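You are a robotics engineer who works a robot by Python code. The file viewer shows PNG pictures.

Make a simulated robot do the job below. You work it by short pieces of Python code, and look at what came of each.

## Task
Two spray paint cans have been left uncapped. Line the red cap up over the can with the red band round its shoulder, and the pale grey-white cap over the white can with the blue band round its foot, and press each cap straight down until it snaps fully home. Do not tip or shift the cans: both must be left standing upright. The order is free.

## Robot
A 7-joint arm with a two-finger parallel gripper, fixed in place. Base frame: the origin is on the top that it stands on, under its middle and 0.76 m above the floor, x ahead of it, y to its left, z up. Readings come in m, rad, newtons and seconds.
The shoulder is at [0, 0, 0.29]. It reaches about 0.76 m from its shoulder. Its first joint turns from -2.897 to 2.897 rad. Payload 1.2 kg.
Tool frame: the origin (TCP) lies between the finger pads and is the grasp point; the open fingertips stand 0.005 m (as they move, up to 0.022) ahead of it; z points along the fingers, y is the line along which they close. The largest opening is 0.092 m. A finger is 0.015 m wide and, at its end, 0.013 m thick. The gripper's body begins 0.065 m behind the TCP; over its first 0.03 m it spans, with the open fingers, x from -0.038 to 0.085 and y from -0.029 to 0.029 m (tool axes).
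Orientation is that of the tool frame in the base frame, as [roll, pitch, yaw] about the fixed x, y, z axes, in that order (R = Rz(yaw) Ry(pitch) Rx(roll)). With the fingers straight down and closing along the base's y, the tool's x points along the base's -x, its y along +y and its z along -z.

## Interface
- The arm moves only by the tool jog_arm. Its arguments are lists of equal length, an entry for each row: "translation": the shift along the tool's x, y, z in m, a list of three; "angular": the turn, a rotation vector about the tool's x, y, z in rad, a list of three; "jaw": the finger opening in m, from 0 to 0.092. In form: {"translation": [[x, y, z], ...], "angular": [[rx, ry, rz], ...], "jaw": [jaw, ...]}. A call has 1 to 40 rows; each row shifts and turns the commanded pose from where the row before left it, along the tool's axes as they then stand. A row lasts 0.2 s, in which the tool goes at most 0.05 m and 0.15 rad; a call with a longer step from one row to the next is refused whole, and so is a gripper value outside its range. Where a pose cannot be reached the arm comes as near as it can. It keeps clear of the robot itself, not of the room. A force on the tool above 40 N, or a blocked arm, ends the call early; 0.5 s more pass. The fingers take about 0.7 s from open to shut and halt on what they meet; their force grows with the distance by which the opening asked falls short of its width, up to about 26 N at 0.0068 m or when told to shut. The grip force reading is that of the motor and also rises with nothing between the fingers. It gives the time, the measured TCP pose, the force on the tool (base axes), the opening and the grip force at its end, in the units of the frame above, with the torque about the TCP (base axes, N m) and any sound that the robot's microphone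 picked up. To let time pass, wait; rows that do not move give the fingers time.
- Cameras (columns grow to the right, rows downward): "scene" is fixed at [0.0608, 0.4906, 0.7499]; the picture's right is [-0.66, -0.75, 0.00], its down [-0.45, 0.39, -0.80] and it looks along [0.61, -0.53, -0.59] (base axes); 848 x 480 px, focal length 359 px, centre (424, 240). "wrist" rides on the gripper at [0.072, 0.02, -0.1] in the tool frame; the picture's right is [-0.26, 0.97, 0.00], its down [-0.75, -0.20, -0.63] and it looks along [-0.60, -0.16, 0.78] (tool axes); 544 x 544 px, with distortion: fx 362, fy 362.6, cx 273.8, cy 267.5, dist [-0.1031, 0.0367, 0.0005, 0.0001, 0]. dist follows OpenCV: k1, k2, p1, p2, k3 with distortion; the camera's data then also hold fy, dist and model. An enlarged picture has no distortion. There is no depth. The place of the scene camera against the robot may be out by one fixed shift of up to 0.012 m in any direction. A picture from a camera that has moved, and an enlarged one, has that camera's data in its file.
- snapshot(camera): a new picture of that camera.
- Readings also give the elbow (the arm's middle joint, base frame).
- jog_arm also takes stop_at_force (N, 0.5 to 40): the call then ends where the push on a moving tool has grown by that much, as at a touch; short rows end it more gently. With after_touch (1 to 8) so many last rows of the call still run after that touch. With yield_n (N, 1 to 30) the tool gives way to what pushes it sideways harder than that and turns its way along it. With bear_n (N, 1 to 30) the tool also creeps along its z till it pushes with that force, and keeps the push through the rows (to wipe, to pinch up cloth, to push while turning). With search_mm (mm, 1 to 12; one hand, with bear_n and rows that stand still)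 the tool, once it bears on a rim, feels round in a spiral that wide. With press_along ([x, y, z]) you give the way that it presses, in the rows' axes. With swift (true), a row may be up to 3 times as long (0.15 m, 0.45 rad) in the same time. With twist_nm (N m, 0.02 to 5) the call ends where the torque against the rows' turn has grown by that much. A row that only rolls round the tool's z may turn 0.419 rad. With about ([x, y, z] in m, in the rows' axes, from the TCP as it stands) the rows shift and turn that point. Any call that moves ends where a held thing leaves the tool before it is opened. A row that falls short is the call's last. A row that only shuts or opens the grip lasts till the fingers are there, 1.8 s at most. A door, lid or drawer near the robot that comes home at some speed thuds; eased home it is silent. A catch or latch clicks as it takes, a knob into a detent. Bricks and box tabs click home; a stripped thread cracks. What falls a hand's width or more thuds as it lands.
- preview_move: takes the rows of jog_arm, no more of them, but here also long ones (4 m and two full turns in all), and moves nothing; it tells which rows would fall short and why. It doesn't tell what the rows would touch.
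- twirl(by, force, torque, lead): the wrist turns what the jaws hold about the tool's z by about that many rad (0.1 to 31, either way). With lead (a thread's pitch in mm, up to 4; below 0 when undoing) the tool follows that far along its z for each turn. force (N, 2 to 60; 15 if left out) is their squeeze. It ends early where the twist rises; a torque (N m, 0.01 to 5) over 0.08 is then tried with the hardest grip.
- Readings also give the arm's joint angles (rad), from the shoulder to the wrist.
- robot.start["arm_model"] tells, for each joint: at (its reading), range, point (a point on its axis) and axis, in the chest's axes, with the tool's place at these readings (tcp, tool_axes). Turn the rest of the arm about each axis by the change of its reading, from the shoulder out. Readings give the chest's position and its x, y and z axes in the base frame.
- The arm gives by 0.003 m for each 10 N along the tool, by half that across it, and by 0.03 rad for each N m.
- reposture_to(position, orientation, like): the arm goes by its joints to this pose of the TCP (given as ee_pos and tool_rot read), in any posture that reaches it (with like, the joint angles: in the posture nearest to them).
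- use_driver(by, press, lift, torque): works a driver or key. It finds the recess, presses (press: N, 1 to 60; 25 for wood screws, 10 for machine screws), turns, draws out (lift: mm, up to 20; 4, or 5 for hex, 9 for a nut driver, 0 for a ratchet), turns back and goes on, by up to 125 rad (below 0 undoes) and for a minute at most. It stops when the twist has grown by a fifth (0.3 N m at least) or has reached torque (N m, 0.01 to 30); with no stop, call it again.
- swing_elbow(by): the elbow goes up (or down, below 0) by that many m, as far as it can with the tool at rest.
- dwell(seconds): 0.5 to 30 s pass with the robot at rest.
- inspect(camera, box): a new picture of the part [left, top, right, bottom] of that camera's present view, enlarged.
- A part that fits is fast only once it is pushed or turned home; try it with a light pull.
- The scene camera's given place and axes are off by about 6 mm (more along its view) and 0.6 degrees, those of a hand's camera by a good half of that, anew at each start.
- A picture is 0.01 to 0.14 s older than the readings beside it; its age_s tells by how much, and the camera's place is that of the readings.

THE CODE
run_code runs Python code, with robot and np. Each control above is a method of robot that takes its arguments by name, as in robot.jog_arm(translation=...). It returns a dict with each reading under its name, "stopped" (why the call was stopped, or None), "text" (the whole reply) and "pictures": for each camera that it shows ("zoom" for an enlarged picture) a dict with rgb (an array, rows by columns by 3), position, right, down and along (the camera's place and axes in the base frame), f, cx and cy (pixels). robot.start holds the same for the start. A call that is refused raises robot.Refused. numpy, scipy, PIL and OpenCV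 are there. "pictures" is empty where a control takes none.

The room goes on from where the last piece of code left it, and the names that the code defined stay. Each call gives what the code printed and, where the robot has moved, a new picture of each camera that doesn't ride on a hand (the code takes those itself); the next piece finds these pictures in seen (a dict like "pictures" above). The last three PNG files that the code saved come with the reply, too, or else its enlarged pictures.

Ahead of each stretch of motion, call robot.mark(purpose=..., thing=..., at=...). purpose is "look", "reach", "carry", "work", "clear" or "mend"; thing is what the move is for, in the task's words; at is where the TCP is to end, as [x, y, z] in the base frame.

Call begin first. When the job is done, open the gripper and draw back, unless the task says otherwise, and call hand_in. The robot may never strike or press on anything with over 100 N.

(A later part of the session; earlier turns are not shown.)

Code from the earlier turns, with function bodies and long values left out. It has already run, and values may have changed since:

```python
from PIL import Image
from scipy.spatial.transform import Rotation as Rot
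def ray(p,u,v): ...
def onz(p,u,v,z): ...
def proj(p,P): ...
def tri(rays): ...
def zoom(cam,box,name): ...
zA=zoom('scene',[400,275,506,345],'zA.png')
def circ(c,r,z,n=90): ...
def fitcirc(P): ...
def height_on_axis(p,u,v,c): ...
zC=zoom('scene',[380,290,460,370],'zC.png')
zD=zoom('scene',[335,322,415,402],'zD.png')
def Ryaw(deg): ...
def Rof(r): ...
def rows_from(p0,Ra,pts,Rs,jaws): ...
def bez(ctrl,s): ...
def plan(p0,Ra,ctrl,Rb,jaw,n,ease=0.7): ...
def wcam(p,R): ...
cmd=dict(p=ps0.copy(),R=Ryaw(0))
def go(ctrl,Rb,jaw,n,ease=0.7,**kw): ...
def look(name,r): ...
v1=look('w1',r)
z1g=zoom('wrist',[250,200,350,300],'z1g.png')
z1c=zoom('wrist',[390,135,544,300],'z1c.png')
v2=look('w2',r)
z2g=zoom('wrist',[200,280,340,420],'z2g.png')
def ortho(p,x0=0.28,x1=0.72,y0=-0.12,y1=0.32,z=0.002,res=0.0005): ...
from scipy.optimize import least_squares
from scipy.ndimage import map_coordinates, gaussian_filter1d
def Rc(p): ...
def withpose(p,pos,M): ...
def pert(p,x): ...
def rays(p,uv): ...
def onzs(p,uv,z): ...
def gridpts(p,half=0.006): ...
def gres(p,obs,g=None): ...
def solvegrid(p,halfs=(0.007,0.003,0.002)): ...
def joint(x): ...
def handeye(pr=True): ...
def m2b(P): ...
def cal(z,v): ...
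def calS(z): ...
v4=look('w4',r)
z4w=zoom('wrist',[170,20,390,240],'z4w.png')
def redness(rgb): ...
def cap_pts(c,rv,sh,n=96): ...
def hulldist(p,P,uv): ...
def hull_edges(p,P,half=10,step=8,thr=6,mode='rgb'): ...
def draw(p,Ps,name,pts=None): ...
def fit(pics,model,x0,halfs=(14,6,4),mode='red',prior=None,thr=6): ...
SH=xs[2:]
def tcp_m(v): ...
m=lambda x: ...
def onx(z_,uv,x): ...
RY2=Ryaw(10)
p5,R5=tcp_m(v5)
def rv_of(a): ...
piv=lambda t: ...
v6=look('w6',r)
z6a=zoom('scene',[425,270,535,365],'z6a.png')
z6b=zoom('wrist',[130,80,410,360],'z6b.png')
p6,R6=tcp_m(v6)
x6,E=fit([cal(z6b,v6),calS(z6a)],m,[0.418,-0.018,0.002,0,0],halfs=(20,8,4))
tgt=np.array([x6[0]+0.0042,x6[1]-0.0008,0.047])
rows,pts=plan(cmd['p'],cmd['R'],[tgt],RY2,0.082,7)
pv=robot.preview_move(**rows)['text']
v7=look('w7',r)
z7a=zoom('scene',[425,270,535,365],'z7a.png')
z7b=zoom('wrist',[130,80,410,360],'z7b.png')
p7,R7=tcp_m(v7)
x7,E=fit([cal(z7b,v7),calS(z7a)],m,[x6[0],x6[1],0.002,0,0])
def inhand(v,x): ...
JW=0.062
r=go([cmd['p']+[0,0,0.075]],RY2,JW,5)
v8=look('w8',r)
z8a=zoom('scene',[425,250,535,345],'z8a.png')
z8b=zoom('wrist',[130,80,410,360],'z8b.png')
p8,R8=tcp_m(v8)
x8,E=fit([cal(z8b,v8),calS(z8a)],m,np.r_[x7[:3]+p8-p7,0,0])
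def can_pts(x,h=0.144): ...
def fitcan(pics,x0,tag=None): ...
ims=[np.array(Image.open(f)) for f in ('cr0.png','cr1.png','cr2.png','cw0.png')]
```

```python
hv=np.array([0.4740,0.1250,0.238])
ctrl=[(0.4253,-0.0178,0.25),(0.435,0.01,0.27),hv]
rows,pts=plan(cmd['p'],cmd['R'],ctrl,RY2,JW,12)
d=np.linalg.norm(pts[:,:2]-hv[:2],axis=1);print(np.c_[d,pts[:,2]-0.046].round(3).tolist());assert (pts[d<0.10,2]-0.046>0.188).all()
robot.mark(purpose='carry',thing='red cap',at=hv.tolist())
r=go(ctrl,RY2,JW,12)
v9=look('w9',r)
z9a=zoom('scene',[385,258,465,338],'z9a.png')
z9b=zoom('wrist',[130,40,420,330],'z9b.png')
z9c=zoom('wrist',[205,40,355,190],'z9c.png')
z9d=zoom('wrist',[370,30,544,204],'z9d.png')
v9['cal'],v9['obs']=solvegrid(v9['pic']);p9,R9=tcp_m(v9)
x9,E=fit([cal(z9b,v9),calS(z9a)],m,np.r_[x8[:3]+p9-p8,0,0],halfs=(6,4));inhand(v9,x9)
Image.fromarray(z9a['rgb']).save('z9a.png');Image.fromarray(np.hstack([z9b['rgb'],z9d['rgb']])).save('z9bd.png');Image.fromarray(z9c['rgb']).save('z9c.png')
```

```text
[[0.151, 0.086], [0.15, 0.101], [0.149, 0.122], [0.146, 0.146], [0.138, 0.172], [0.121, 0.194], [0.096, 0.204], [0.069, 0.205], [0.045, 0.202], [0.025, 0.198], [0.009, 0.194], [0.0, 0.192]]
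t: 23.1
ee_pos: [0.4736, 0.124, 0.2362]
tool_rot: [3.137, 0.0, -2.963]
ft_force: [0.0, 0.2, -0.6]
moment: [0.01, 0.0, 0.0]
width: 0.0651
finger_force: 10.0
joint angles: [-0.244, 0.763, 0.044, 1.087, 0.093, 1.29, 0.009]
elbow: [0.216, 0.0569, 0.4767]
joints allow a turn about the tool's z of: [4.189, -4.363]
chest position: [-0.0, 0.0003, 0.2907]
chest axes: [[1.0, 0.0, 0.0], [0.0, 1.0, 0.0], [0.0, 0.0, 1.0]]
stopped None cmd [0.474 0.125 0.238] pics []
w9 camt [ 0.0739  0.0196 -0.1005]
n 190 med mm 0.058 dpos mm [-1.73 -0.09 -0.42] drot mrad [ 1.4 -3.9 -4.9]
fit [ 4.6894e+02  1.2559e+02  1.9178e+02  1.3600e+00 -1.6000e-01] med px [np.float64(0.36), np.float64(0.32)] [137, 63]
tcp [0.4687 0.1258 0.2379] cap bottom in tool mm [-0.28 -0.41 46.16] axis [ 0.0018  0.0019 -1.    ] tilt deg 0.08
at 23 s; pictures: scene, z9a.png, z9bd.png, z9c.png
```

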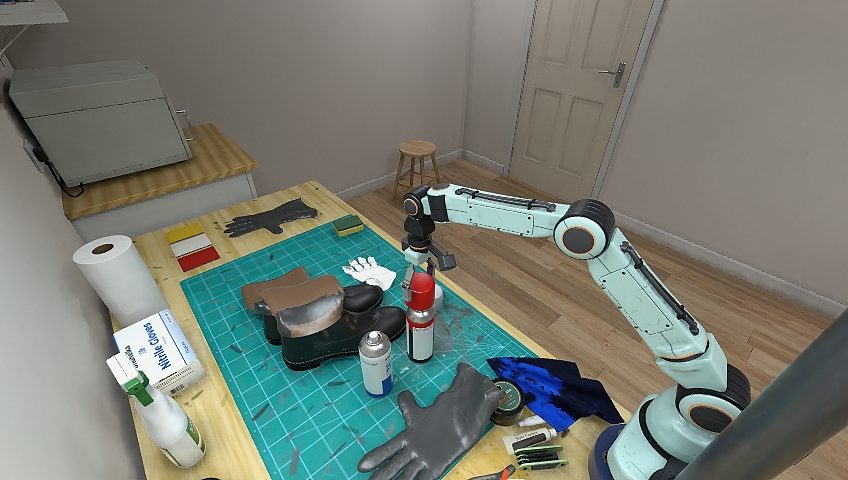

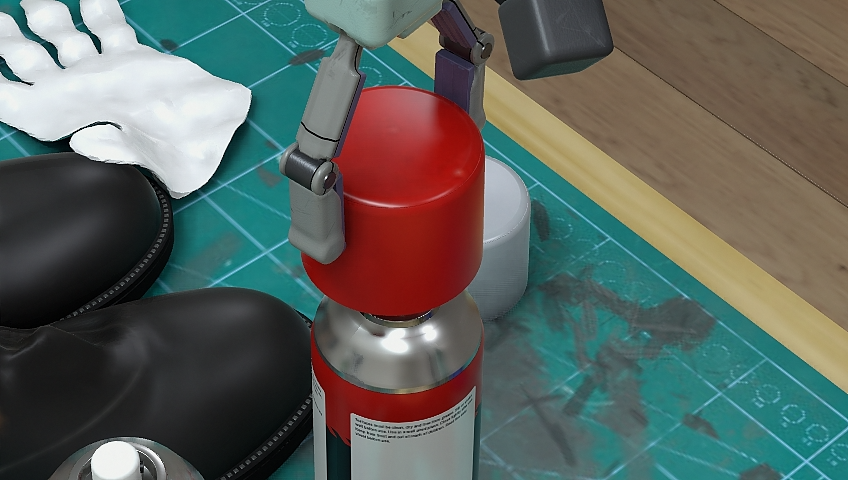

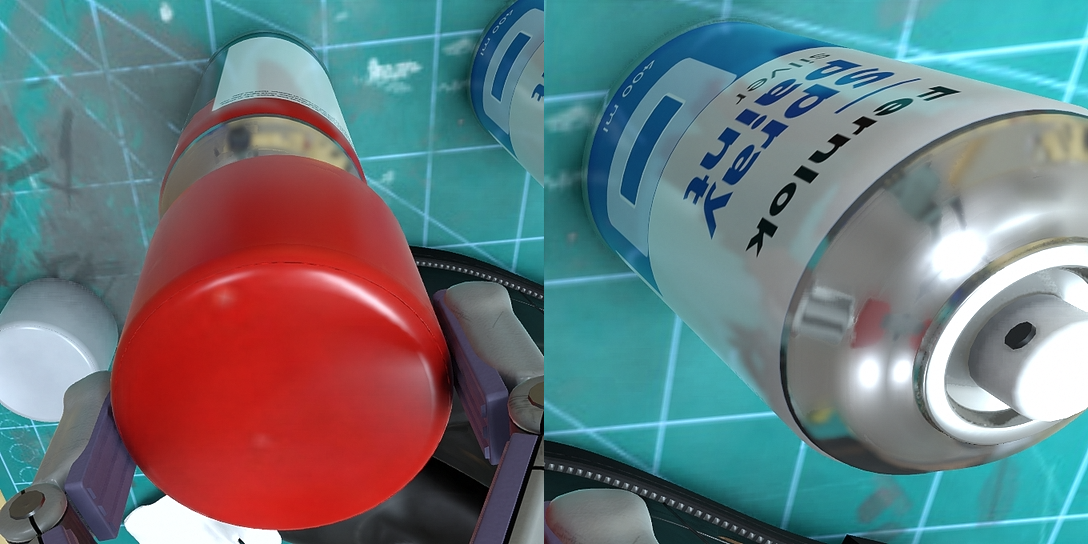

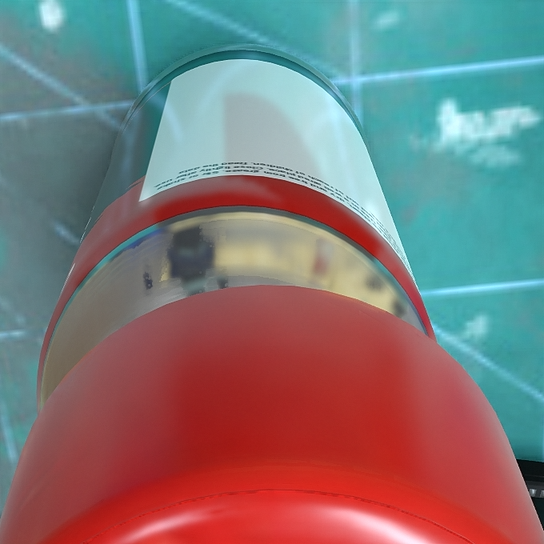

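```python
def ring_edges(p,x,hw,span,feat):
    az=np.arctan2(p['position'][1]-x[1],p['position'][0]-x[0]);im=feat(p['rgb'].astype(float));out=[]
    offs=np.arange(-hw-0.0006,hw+0.0006,0.00005)
    for a in az+np.radians(np.arange(span[0],span[1],1.5)):
        aa=a+np.radians([-0.6,0,0.6]);rr=x[2]+offs
        P=np.stack([x[0]+rr[:,None]*np.cos(aa),x[1]+rr[:,None]*np.sin(aa),np.full((len(rr),3),x[3])],2);uv=proj(p,P.reshape(-1,3))
        if uv.min()<0 or uv[:,0].max()>im.shape[1]-1 or uv[:,1].max()>im.shape[0]-1:continue
        g=gaussian_filter1d(map_coordinates(im,[uv[:,1],uv[:,0]],order=1).reshape(-1,3).mean(1),4,order=1)
        i=12+np.argmax(g[12:-12])
        if g[i]>0.7 and 12<i<len(g)-13:out.append(uv.reshape(-1,3,2)[i,1])
    return np.array(out)
def fitring(pics,spans,x0,feat,tag,hws=(0.003,0.0015,0.001)):
    x=np.array(x0,float)
    res=lambda p,e,x:np.linalg.norm(onzs(p,e,x[3])[:,:2]-x[:2],axis=1)-x[2]
    for hw in hws:
        E=[ring_edges(p,x,hw,sp,feat) for p,sp in zip(pics,spans)]
        x=least_squares(lambda x:np.concatenate([res(p,e,x)/0.0002 for p,e in zip(pics,E)]),x,loss='cauchy',x_scale=0.001).x
    print('ring',(x*1e3).round(2),[(len(e),float((np.median(abs(res(p,e,x)))*1e3).round(2))) for p,e in zip(pics,E)])
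    for i in range(min(2,len(pics))):draw(pics[i],[circ(x[:2],x[2],x[3])],f'{tag}{i}.png',E[i])
    return x
fr=lambda a:a[...,0]-0.5*a[...,1]-0.5*a[...,2]
RR2=fitring([cal(z9c,v9),calS(z9a),cal(z1c,v1),cal(z4w,v4)],[(-60,55),(-80,80),(-40,65),(-35,35)],[0.4692,0.1225,0.032,0.147],fr,'rr')
RR=fitring([cal(z9c,v9),calS(z9a)],[(-60,55),(-80,80)],[0.4692,0.1225,0.032,0.147],fr,'rr')
print('offset can-cap mm',((RR[:2]-x9[:2])*1e3).round(2),'dz',x9[2]-RR[3])
```

```text
ring [469.34 122.25  31.01 146.81] [(77, 0.05), (107, 0.05), (30, 0.1), (47, 0.0)]
ring [469.44 122.07  31.07 146.57] [(77, 0.09), (107, 0.05)]
offset can-cap mm [ 0.5  -3.51] dz 0.04520346988507723
at 23 s; pictures: rr0.png, rr1.png
```

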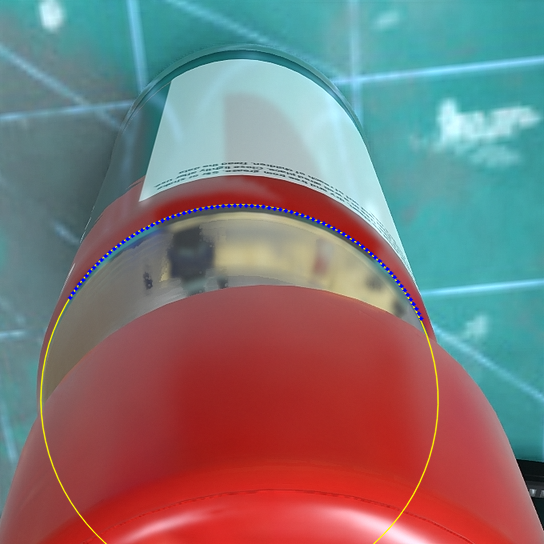

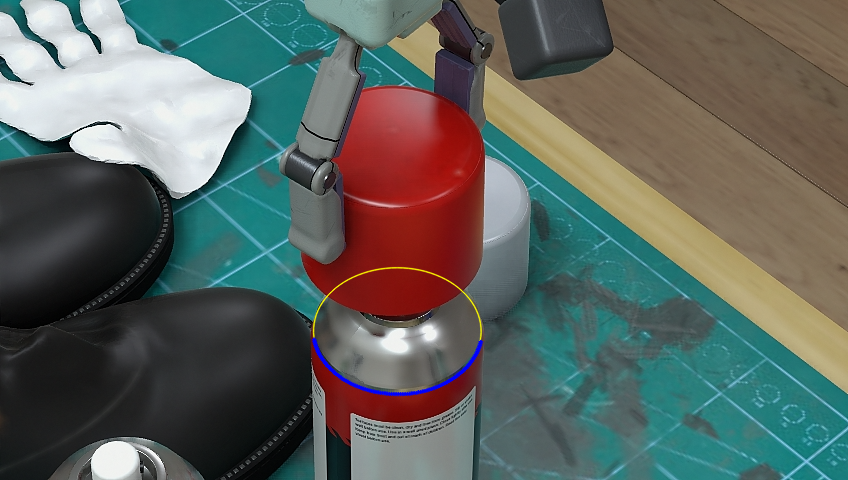

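```python
tgt=cmd['p']+[0.00045,-0.0034,-0.031]
robot.mark(purpose='carry',thing='red cap',at=tgt.round(4).tolist())
r=go([cmd['p']+[0.00045,-0.0034,-0.008],tgt],RY2,JW,6,ease=0.4,stop_at_force=4)
v10=look('w10',r)
z10a=zoom('scene',[385,265,465,345],'z10a.png')
z10b=zoom('wrist',[130,40,420,330],'z10b.png')
v10['cal'],v10['obs']=solvegrid(v10['pic']);p10,R10=tcp_m(v10)
x10,E=fit([cal(z10b,v10),calS(z10a)],m,np.r_[x9[:3]+p10-p9,0,0],halfs=(6,4));inhand(v10,x10)
print('offset can-cap mm',((RR2[:2]-x10[:2])*1e3).round(2),'dz',x10[2]-RR2[3])
```

```text
t: 24.9
ee_pos: [0.4743, 0.1214, 0.2078]
tool_rot: [3.137, 0.0, -2.963]
ft_force: [-0.1, 0.2, -0.1]
moment: [0.0, 0.01, 0.0]
width: 0.0651
finger_force: 10.2
joint angles: [-0.232, 0.791, 0.051, 1.148, 0.087, 1.201, 0.007]
elbow: [0.222, 0.054, 0.4734]
joints allow a turn about the tool's z of: [4.014, -4.189]
chest position: [-0.0, 0.0003, 0.2907]
chest axes: [[1.0, 0.0, 0.0], [0.0, 1.0, 0.0], [0.0, 0.0, 1.0]]
stopped None cmd [0.4744 0.1216 0.207 ] pics []
w10 camt [ 0.0724  0.0182 -0.0991]
n 170 med mm 0.064 dpos mm [-3.46  0.71 -0.14] drot mrad [ 1.6 -4.7 -5.4]
fit [469.65 122.73 162.28   0.79   1.58] med px [np.float64(0.41), np.float64(0.36)] [138, 62]
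tcp [0.4694 0.123  0.2084] cap bottom in tool mm [-0.25 -0.43 46.16] axis [-4.0e-04  2.2e-03 -1.0e+00] tilt deg 0.1
offset can-cap mm [-0.31 -0.48] dz 0.0154761851936909
at 25 s; pictures: scene, w10.png, z10a.png, z10b.png
```

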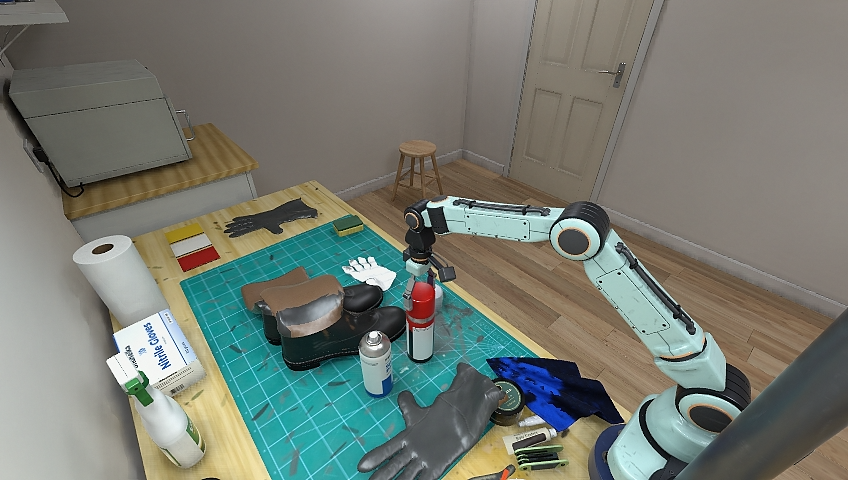

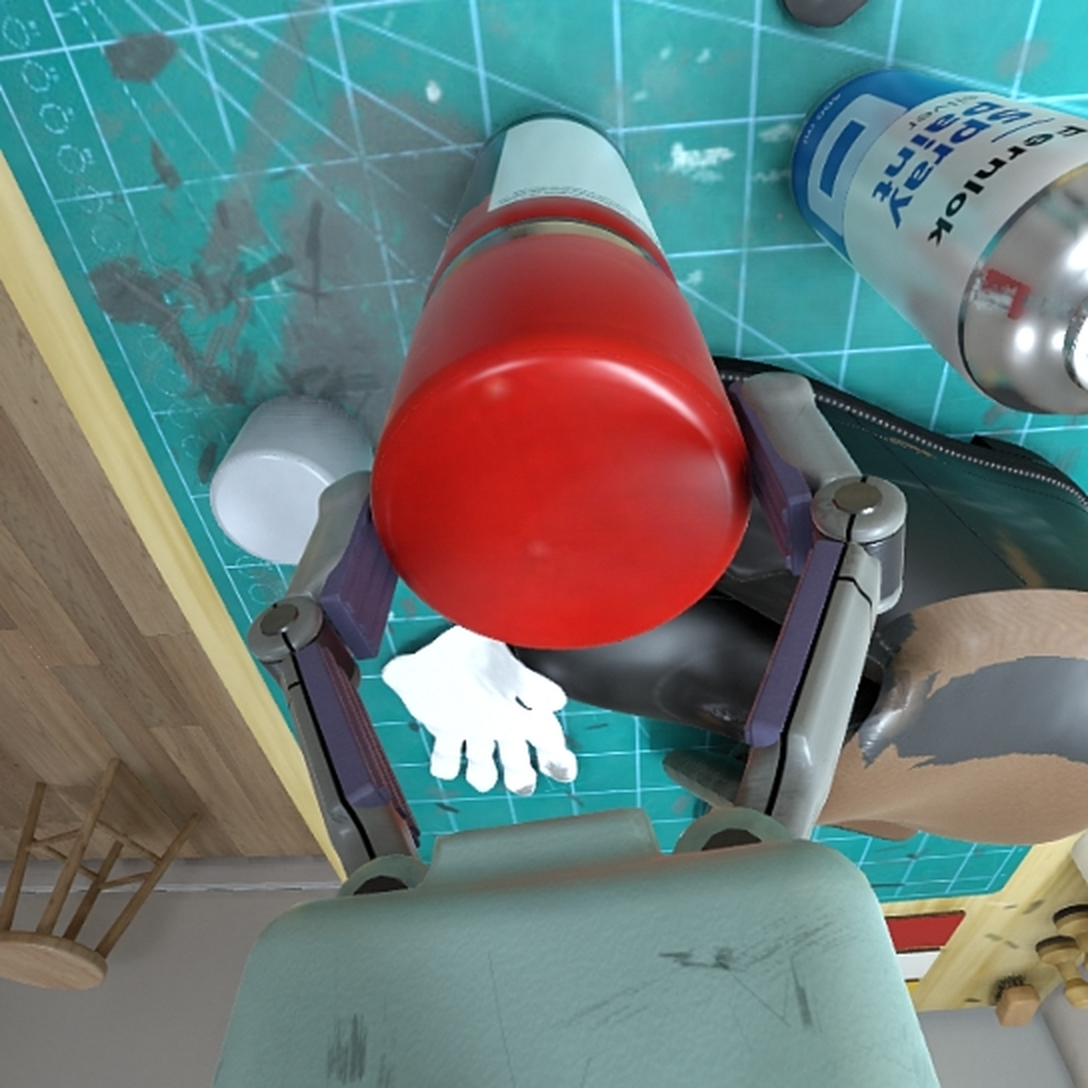

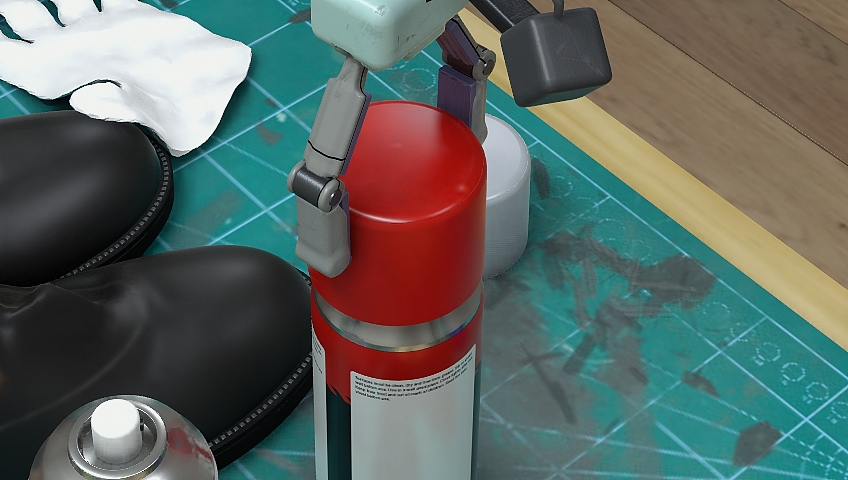

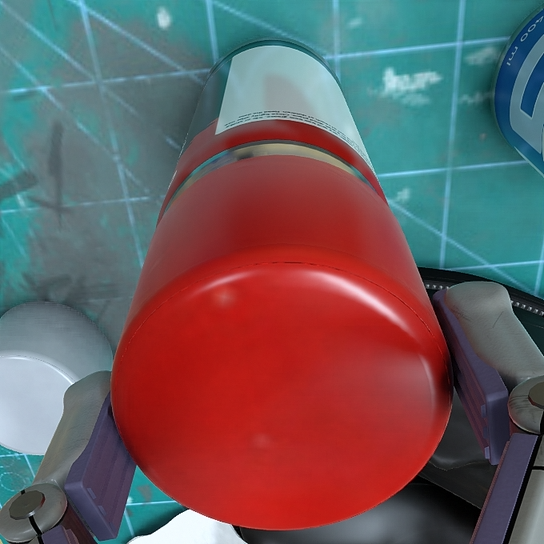

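```python
robot.mark(purpose='work',thing='red cap',at=(cmd['p']+[0,0,-0.018]).round(4).tolist())
dz=np.cumsum([0.003,0.003,0.002]+[0.0015]*9)
pts=[cmd['p']+[-0.0003,-0.0005,-d] for d in dz]
rows=rows_from(cmd['p'],RY2,pts,[RY2]*len(pts),[JW]*len(pts))
r=robot.jog_arm(**rows,stop_at_force=4);print(r['text'],r['stopped'])
def check(tag,r,xprev,pprev,ring,box=[385,265,465,345],model=None,mode='red',thr=6):
    v=look('w'+tag,r)
    za=zoom('scene',box,f'z{tag}a.png');zb=zoom('wrist',[130,40,420,330],f'z{tag}b.png')
    v['cal'],v['obs']=solvegrid(v['pic']);p,R=tcp_m(v);v['za'],v['zb']=za,zb
    x,E=fit([cal(zb,v),calS(za)],model or m,np.r_[xprev[:3]+p-pprev,0,0],halfs=(8,4,3),mode=mode,thr=thr);inhand(v,x)
    print('offset can-cap mm',((ring[:2]-x[:2])*1e3).round(2),'dz mm',((x[2]-ring[3])*1e3).round(2))
    return v,x,p
v11,x11,p11=check('11',r,x10,p10,RR2)
```

```text
t: 27.0
ee_pos: [0.4746, 0.122, 0.1953]
tool_rot: [3.135, 0.0, -2.963]
ft_force: [-0.8, 0.0, 0.0]
moment: [0.0, 0.04, 0.01]
width: 0.0651
finger_force: 10.0
joint angles: [-0.229, 0.805, 0.052, 1.169, 0.086, 1.168, 0.009]
elbow: [0.2196, 0.0545, 0.4708]
joints allow a turn about the tool's z of: [4.014, -4.189]
chest position: [-0.0, 0.0003, 0.2907]
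chest axes: [[1.0, 0.0, 0.0], [0.0, 1.0, 0.0], [0.0, 0.0, 1.0]]
stopped in row 8: the force on the tool changed by as much as was asked; the commanded pose now lies on the row's line, as far along as the tool got stopped in row 8: the force on the tool changed by as much as was asked; the commanded pose now lies on the row's line, as far along as the tool got
w11 camt [ 0.0731  0.0176 -0.101 ]
n 169 med mm 0.06 dpos mm [-2.97  0.33 -1.37] drot mrad [-1.2 -5.9 -7.2]
fit [4.6949e+02 1.2208e+02 1.5064e+02 3.5000e-01 9.1700e+00] med px [np.float64(0.34), np.float64(0.26)] [105, 57]
tcp [0.4696 0.1223 0.1966] cap bottom in tool mm [ 0.08 -0.39 45.97] axis [-0.008   0.0017 -1.    ] tilt deg 0.53
offset can-cap mm [-0.15  0.17] dz mm 3.83
at 27 s; pictures: scene, w11.png, z11a.png, z11b.png
```

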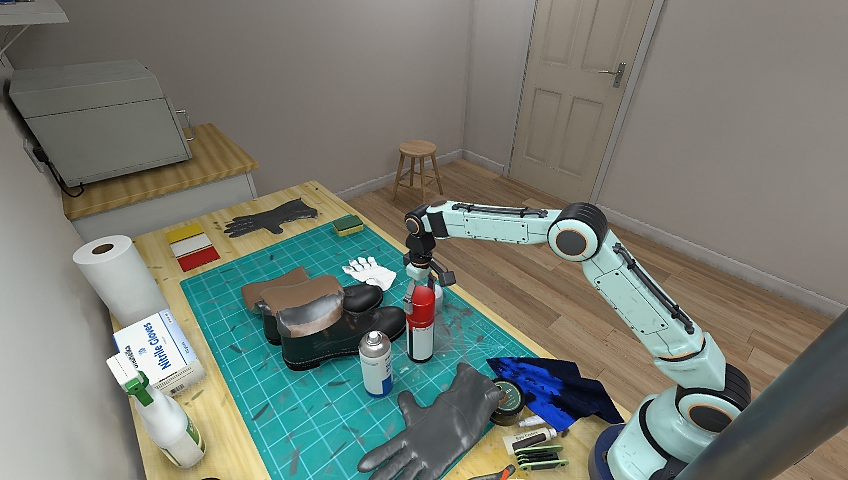

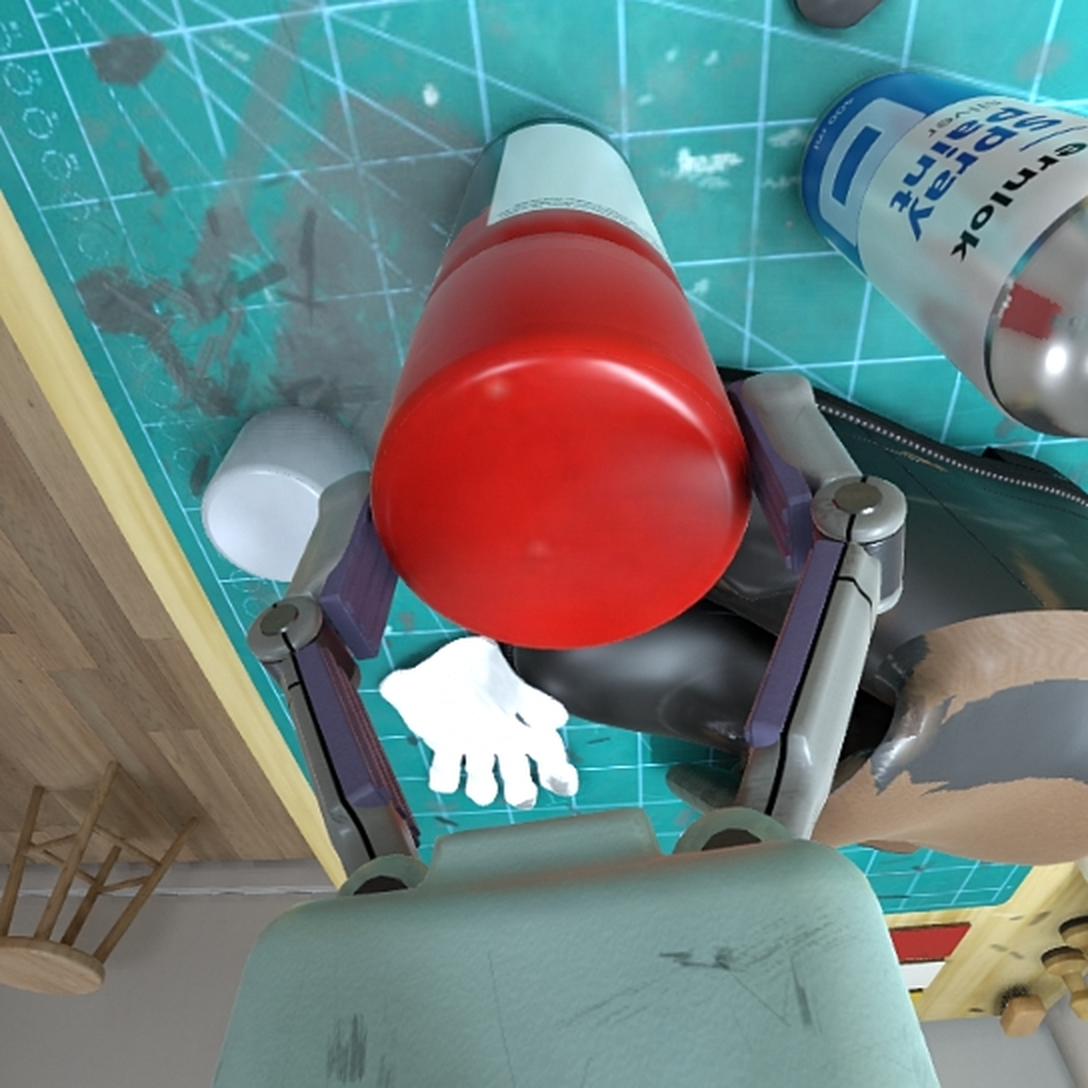

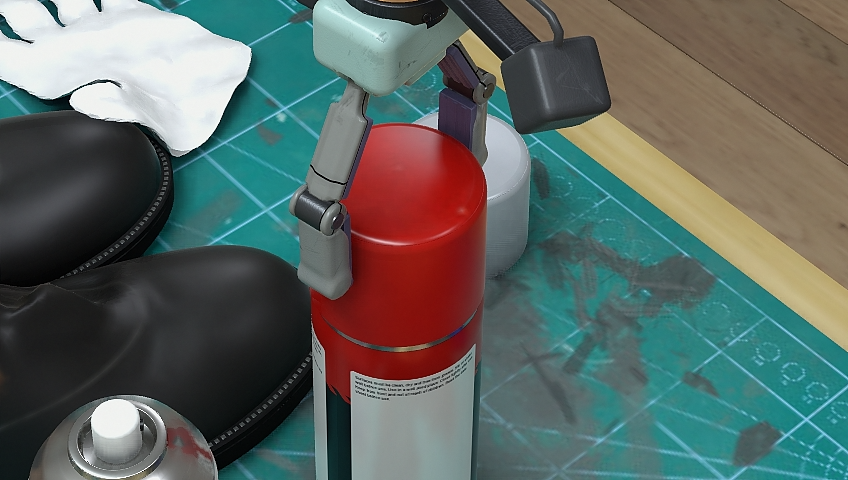

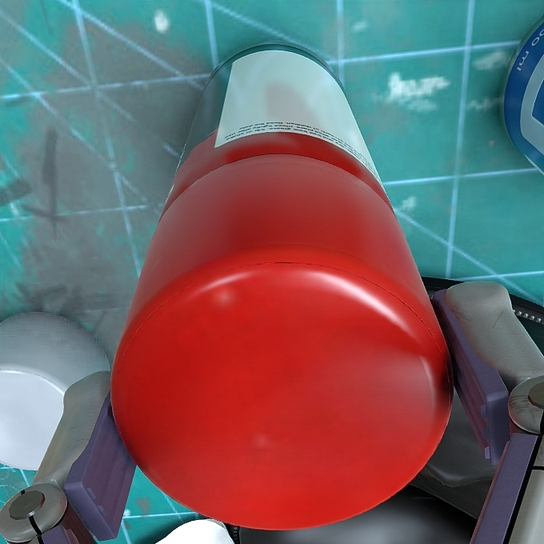

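```python
cmd['p']=np.array([0.4741,0.1211,0.1953])
robot.mark(purpose='work',thing='red cap',at=[0.4741,0.1211,0.191])
n=11
r=robot.jog_arm(translation=[[0,0,0]]+[[0,0,0.0015]]*n,angular=[[0,0,0]]*(n+1),jaw=[0.055]*(n+1),stop_at_force=34);print(r['text'])
v12,x12,p12=check('12',r,x11,p11,RR2)
```

```text
t: 29.9
ee_pos: [0.4745, 0.1202, 0.19]
tool_rot: [-3.14, 0.008, -2.964]
ft_force: [-0.5, 0.5, 19.9]
moment: [-0.13, -0.02, 0.1]
width: 0.0651
finger_force: 25.3
joint angles: [-0.234, 0.805, 0.049, 1.192, 0.089, 1.136, 0.01]
elbow: [0.2255, 0.0521, 0.4731]
joints allow a turn about the tool's z of: [4.014, -4.014]
chest position: [-0.0001, 0.0003, 0.2907]
chest axes: [[1.0, 0.0, 0.0003], [0.0, 1.0, 0.0001], [-0.0003, -0.0001, 1.0]]
heard: snap
w12 camt [ 0.0744  0.02   -0.0998]
n 155 med mm 0.058 dpos mm [-1.56  0.08 -0.72] drot mrad [ 4.  -3.7 -4.1]
fit [ 4.6892e+02  1.2240e+02  1.4942e+02 -3.3000e-01  9.4600e+00] med px [np.float64(0.3), np.float64(0.49)] [96, 53]
tcp [0.4692 0.1228 0.1908] cap bottom in tool mm [ 0.71 -0.32 41.35] axis [-0.0174 -0.0024 -0.9998] tilt deg 0.54
offset can-cap mm [ 0.42 -0.15] dz mm 2.62
at 30 s; pictures: scene, w12.png, z12a.png, z12b.png
```

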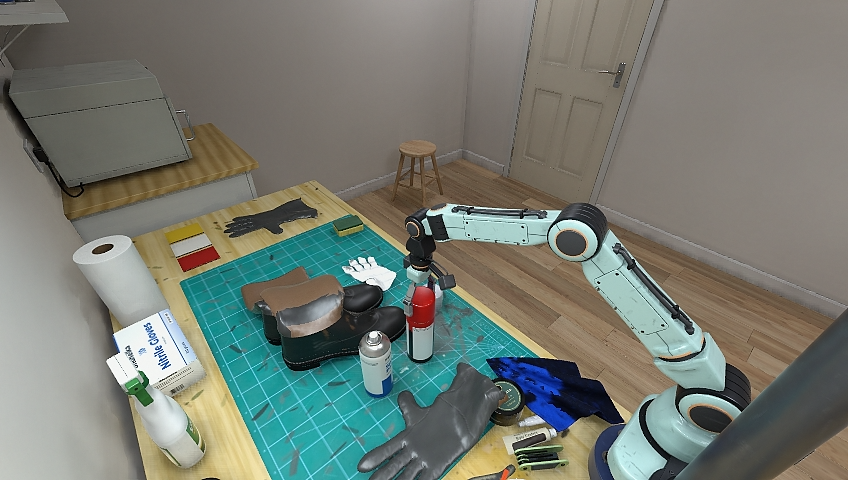

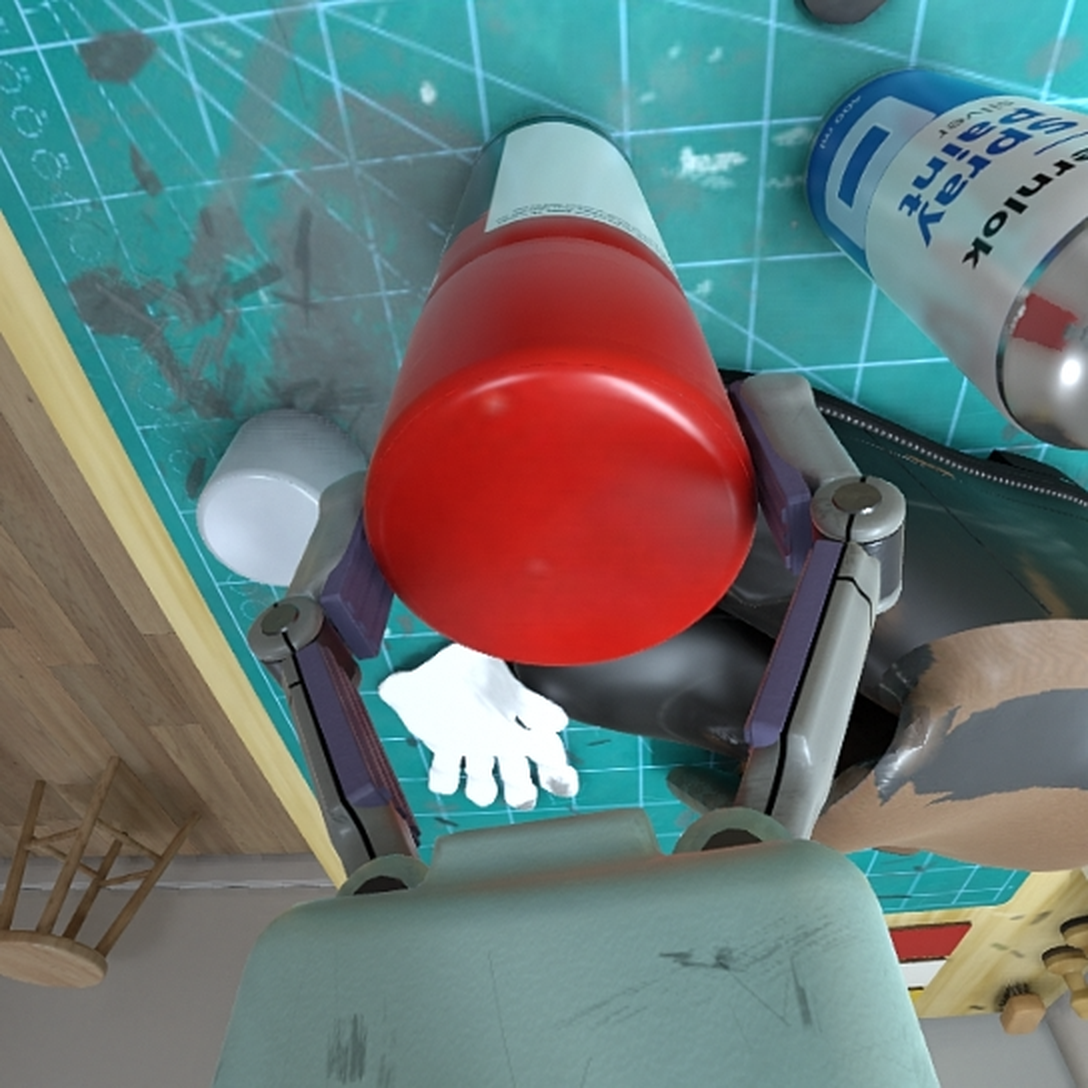

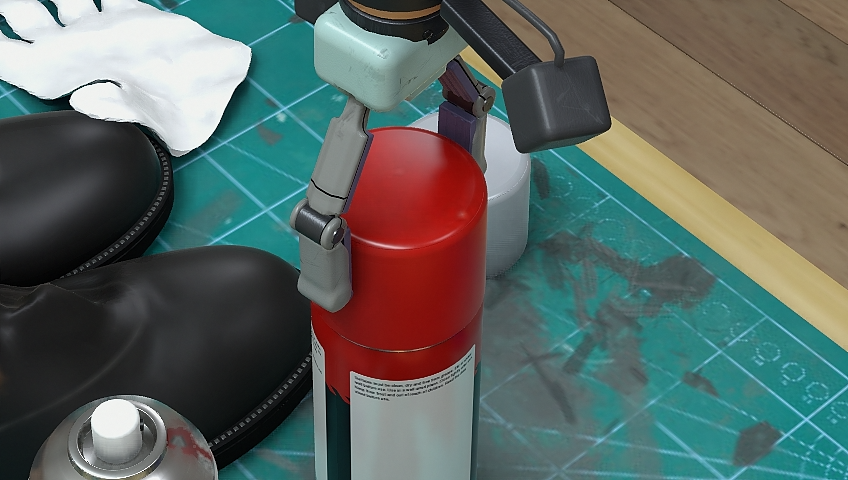

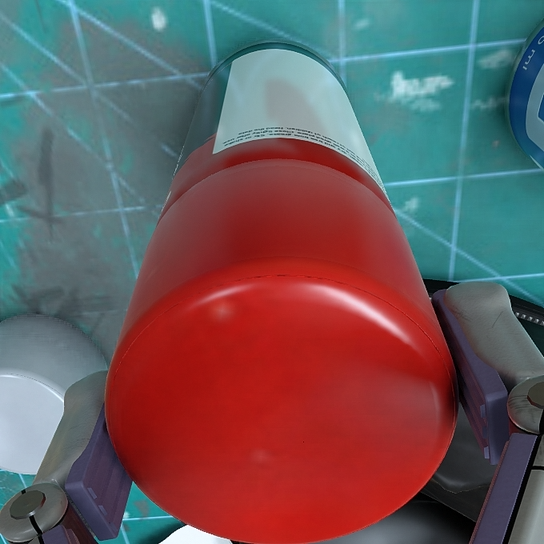

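```python
za=zoom('scene',[402,305,440,335],'s1.png')
zb=zoom('scene',[355,328,397,365],'s2.png')
zc=zoom('wrist',[464,100,544,230],'s3.png')
print(za['f'],zb['f'],zc['f'])
```

```text
5744.7 4657.8 1407.0
at 30 s; pictures: s1.png, s2.png, s3.png
```

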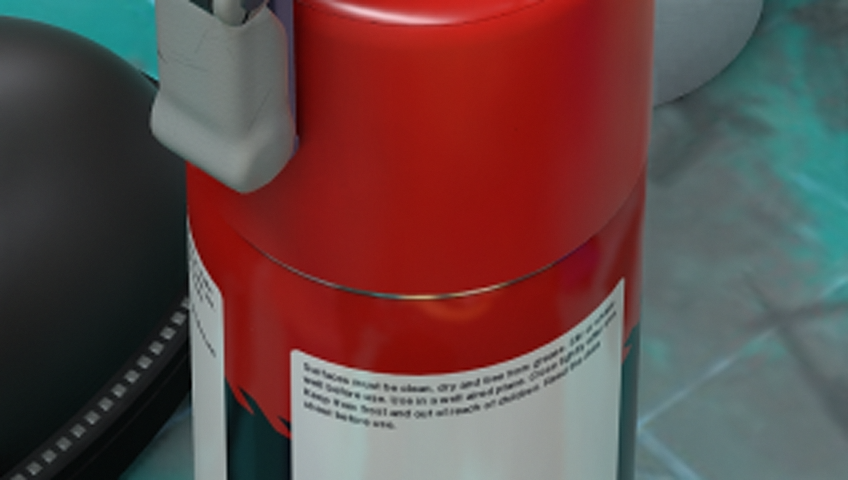

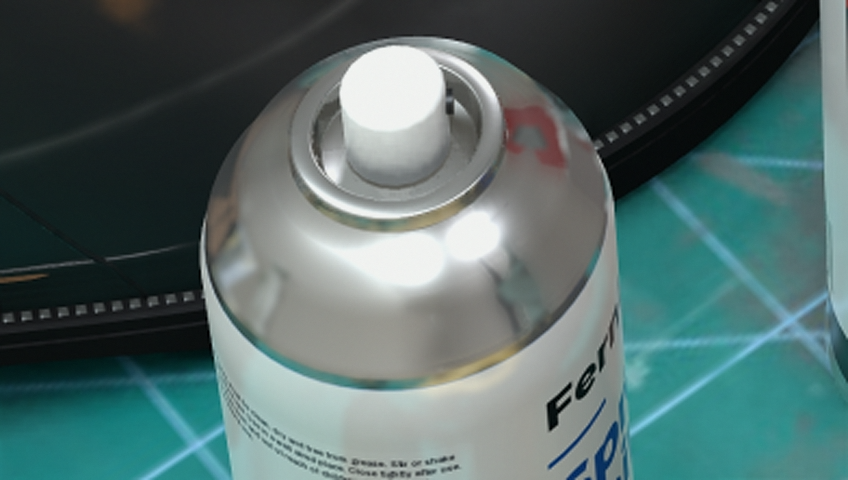

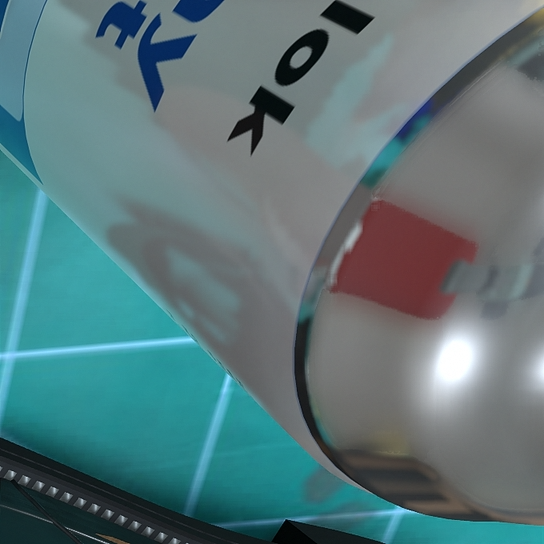

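```python
robot.mark(purpose='work',thing='red cap',at=[0.4741,0.1211,0.221])
dzs=[-0.004,-0.004,0,-0.010,-0.016,-0.012,-0.005,0]
jw=[0.055,0.055,0.076,0.076,0.076,0.076,0.060,0.020]
r=robot.jog_arm(translation=[[0,0,d] for d in dzs],angular=[[0,0,0]]*len(dzs),jaw=jw);print(r['text'])
assert r['stopped'] is None and r['ee_pos'][2]>0.2235 and r['width']<0.024
n=int((r['ee_pos'][2]-0.221+0.024)/0.002)
r=robot.jog_arm(translation=[[0,0,0.002]]*n,angular=[[0,0,0]]*n,jaw=[0.020]*n,stop_at_force=34);print(r['text'])
v13=look('w13',r);z13a=zoom('scene',[385,265,465,345],'z13a.png');z13s=zoom('scene',[402,305,440,335],'s1b.png')
```

```text
t: 32.7
ee_pos: [0.4731, 0.1212, 0.2318]
tool_rot: [-3.138, -0.001, -2.965]
ft_force: [0.5, -0.9, 0.0]
moment: [0.0, 0.04, -0.04]
width: 0.0199
finger_force: 0.1
joint angles: [-0.241, 0.768, 0.037, 1.101, 0.093, 1.276, 0.005]
elbow: [0.2163, 0.0544, 0.4808]
joints allow a turn about the tool's z of: [4.189, -4.189]
chest position: [-0.0, 0.0003, 0.2907]
chest axes: [[1.0, 0.0, 0.0], [0.0, 1.0, 0.0], [0.0, 0.0, 1.0]]
t: 35.9
ee_pos: [0.4741, 0.121, 0.2242]
tool_rot: [3.139, 0.004, -2.968]
ft_force: [-0.3, 0.3, 2.4]
moment: [-0.02, 0.01, 0.01]
width: 0.0189
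finger_force: 0.1
joint angles: [-0.236, 0.77, 0.044, 1.127, 0.089, 1.239, 0.007]
elbow: [0.2165, 0.0562, 0.4754]
joints allow a turn about the tool's z of: [4.014, -4.189]
chest position: [-0.0, 0.0003, 0.2907]
chest axes: [[1.0, 0.0, 0.0], [0.0, 1.0, 0.0], [0.0, 0.0, 1.0]]
stopped in row 13: the force on the tool changed by as much as was asked; the commanded pose now lies on the row's line, as far along as the tool got
w13 camt [ 0.0712  0.0192 -0.0998]
at 36 s; pictures: scene, w13.png, z13a.png, s1b.png
```

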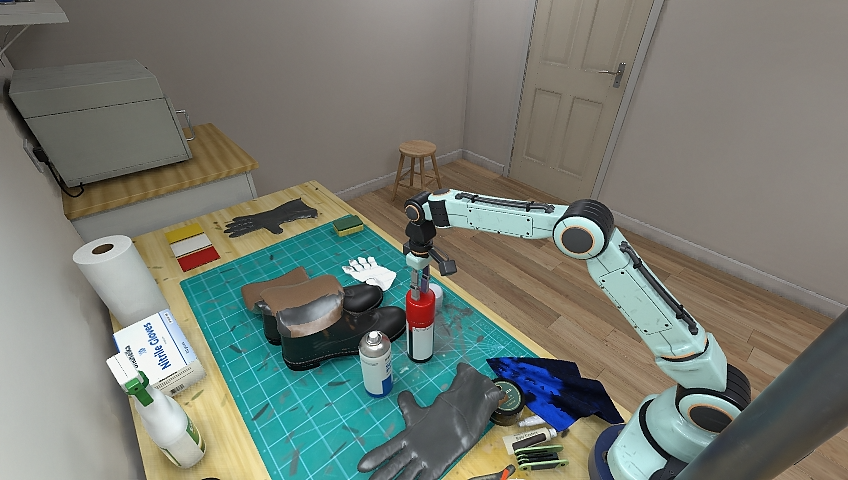

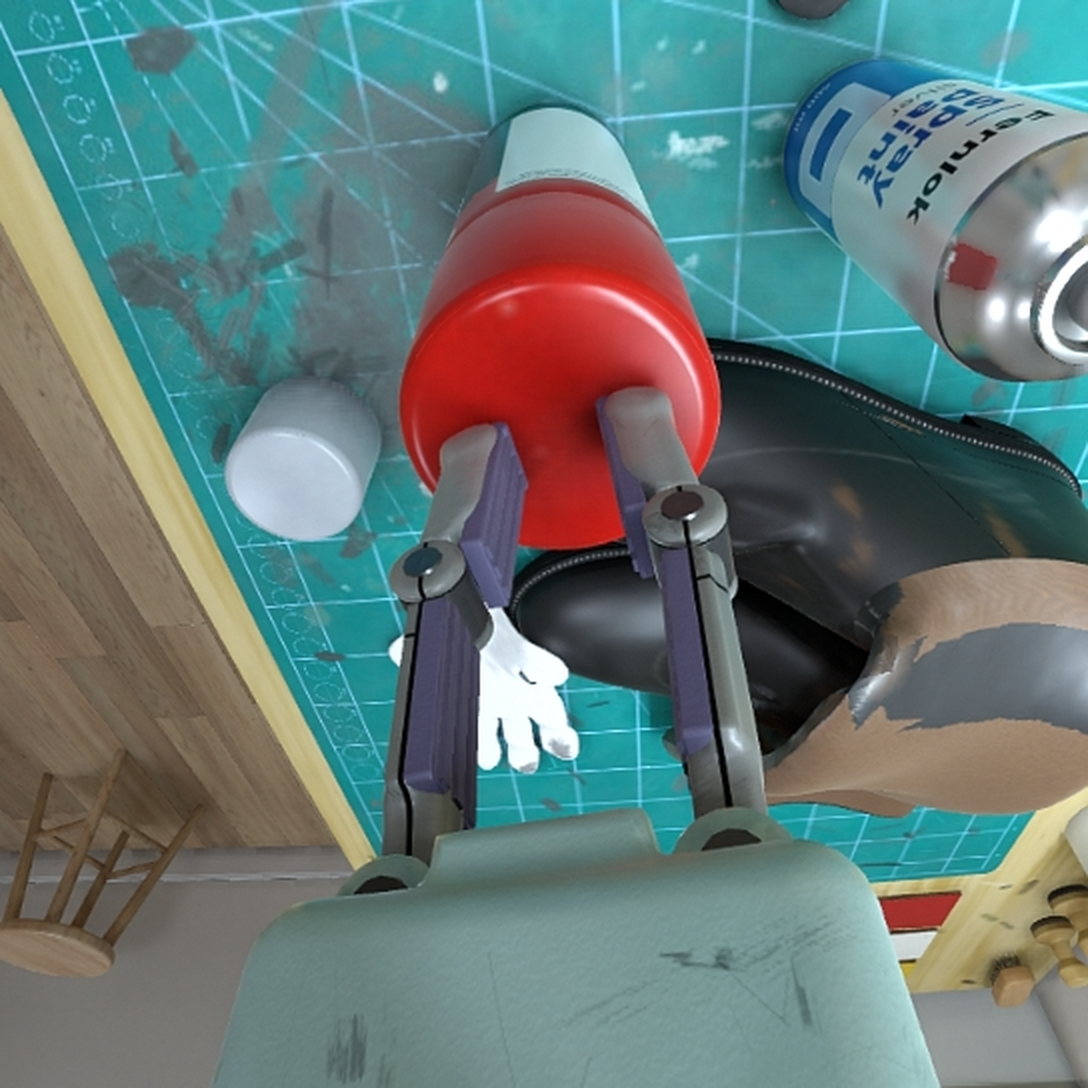

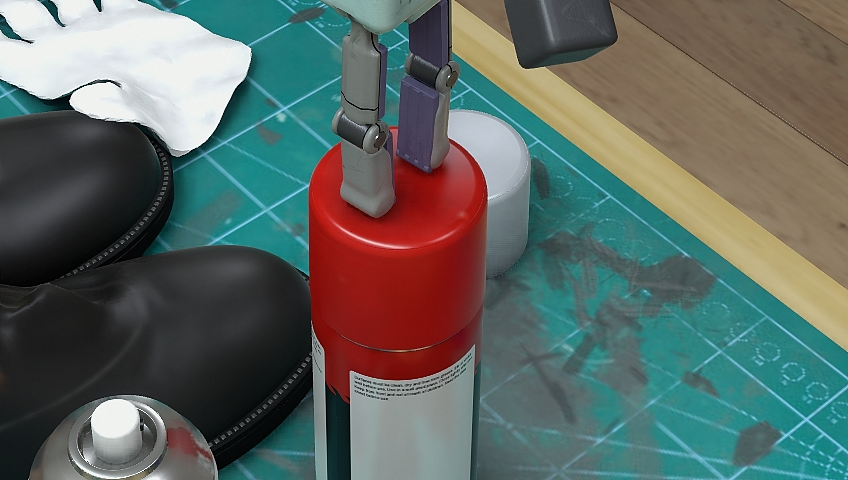

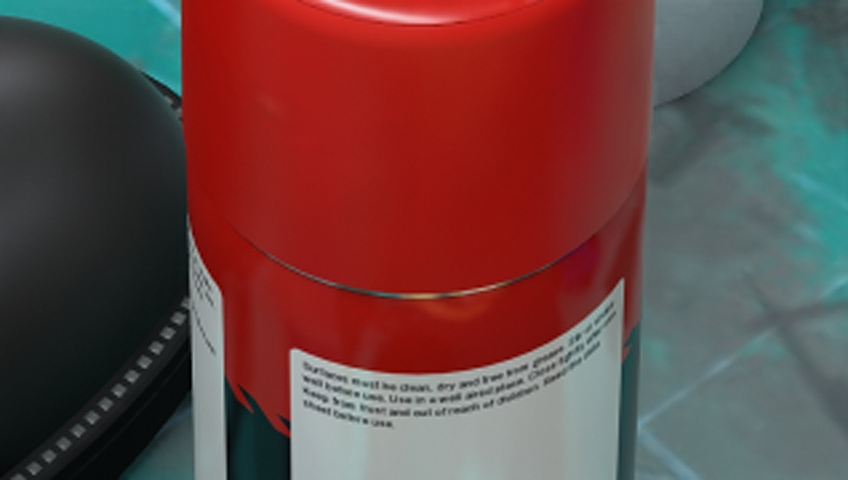

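```python
v13['cal'],v13['obs']=solvegrid(v13['pic']);p13,R13=tcp_m(v13);print('tcp',p13)
z13g=zoom('wrist',[100,175,205,280],'z13g.png')
z13c=zoom('wrist',[375,25,544,200],'z13c.png')
pics=[cal(z1g,v1),cal(z2g,v2),cal(z13g,v13),calS(zA)]
xg,E=fit(pics,lambda x:cap_pts([x[0],x[1],0.002],[0,0,0],x[2:]),[0.576,-0.009,*SH],mode='rgb',halfs=(10,5,3),thr=4)
SG=xg[2:];mg=lambda x:cap_pts(x[:3],[x[3],x[4],0],SG)
draw(pics[2],[mg([xg[0],xg[1],0.002,0,0])],'g.png',E[2])
fw=lambda a:a.mean(2)
RW=fitring([cal(z13c,v13),calS(zD),cal(z9d,v9)],[(-70,60),(-75,75),(-70,55)],[0.4645,0.2487,0.0315,0.148],fw,'rw',hws=(0.002,0.001,0.0007))
```

```text
n 202 med mm 0.081 dpos mm [-4.2  -1.   -1.39] drot mrad [ 1.2 -3.9 -5.8]
tcp [0.46959897 0.12218933 0.2244117 ]
fit [576.7   -8.67  32.5   32.13  51.34   4.64] med px [np.float64(0.53), np.float64(0.27), np.float64(0.41), np.float64(1.54)] [141, 145, 153, 55]
ring [464.47 249.32  31.07 146.65] [(77, 0.05), (100, 0.15), (84, 0.05)]
at 36 s; pictures: g.png, rw0.png, rw1.png
```

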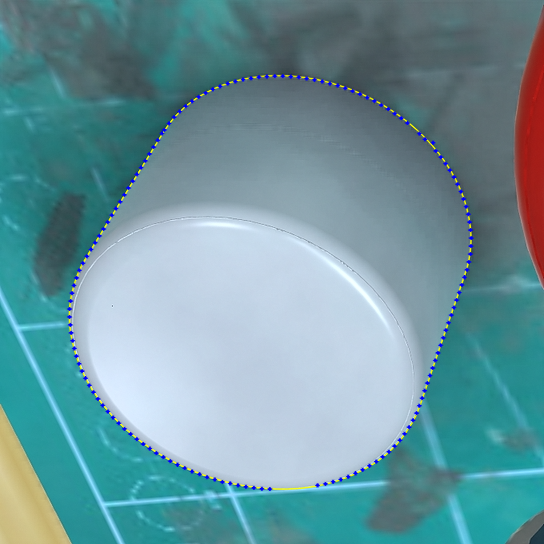

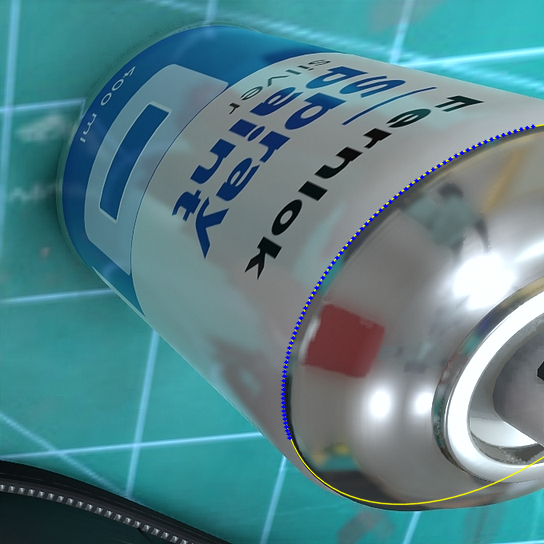

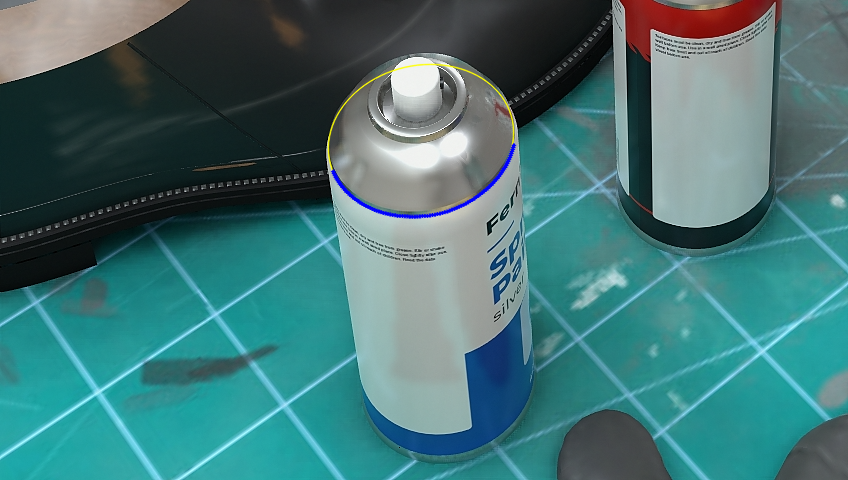

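```python
cmd['p']=np.array([0.4741,0.1211,0.2235]);cmd['R']=RY2
def Rl(yw,ph):return Ryaw(yw)@Rot.from_euler('y',ph,degrees=True).as_matrix()
gc=np.array([0.5813,-0.0098,0.039])
for ph in (0,-6,-10,-14):
    Rg=Rl(5,ph);tg=gc-Rg@np.array([0,0,0.007])
    ctrl=[(0.474,0.121,0.29),(0.56,-0.02,0.30),(tg[0],tg[1],0.22),tg]
    rows,pts=plan(cmd['p'],cmd['R'],ctrl,Rg,0.085,14)
    print(ph,tg.round(4),robot.preview_move(**rows)['text'])
print(np.c_[np.linalg.norm(pts[:,:2]-[0.474,0.121],axis=1),pts[:,2]].round(3).tolist())
```

```text
0 [ 0.5813 -0.0098  0.046 ] would fall short: row 7, 8 (row 7: the arm is stretched; short by 0.031 m and 0.0 rad; no clear posture reaches the last pose from here; it does with the tool turned by [0.052, -0.524, 0.0] rad about the base axes)
-6 [ 0.5806 -0.0099  0.046 ] would fall short: row 8 (row 8: the arm is stretched; short by 0.012 m and 0.0 rad; another posture of the arm reaches the last pose)
-10 [ 0.5801 -0.0099  0.0459] every row is in reach
-14 [ 0.5796 -0.0099  0.0458] every row is in reach
[[0.002, 0.235], [0.012, 0.25], [0.032, 0.263], [0.059, 0.27], [0.091, 0.267], [0.121, 0.252], [0.144, 0.225], [0.157, 0.193], [0.163, 0.16], [0.166, 0.128], [0.168, 0.1], [0.168, 0.076], [0.168, 0.057], [0.168, 0.046]]
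at 36 s; pictures: scene
```

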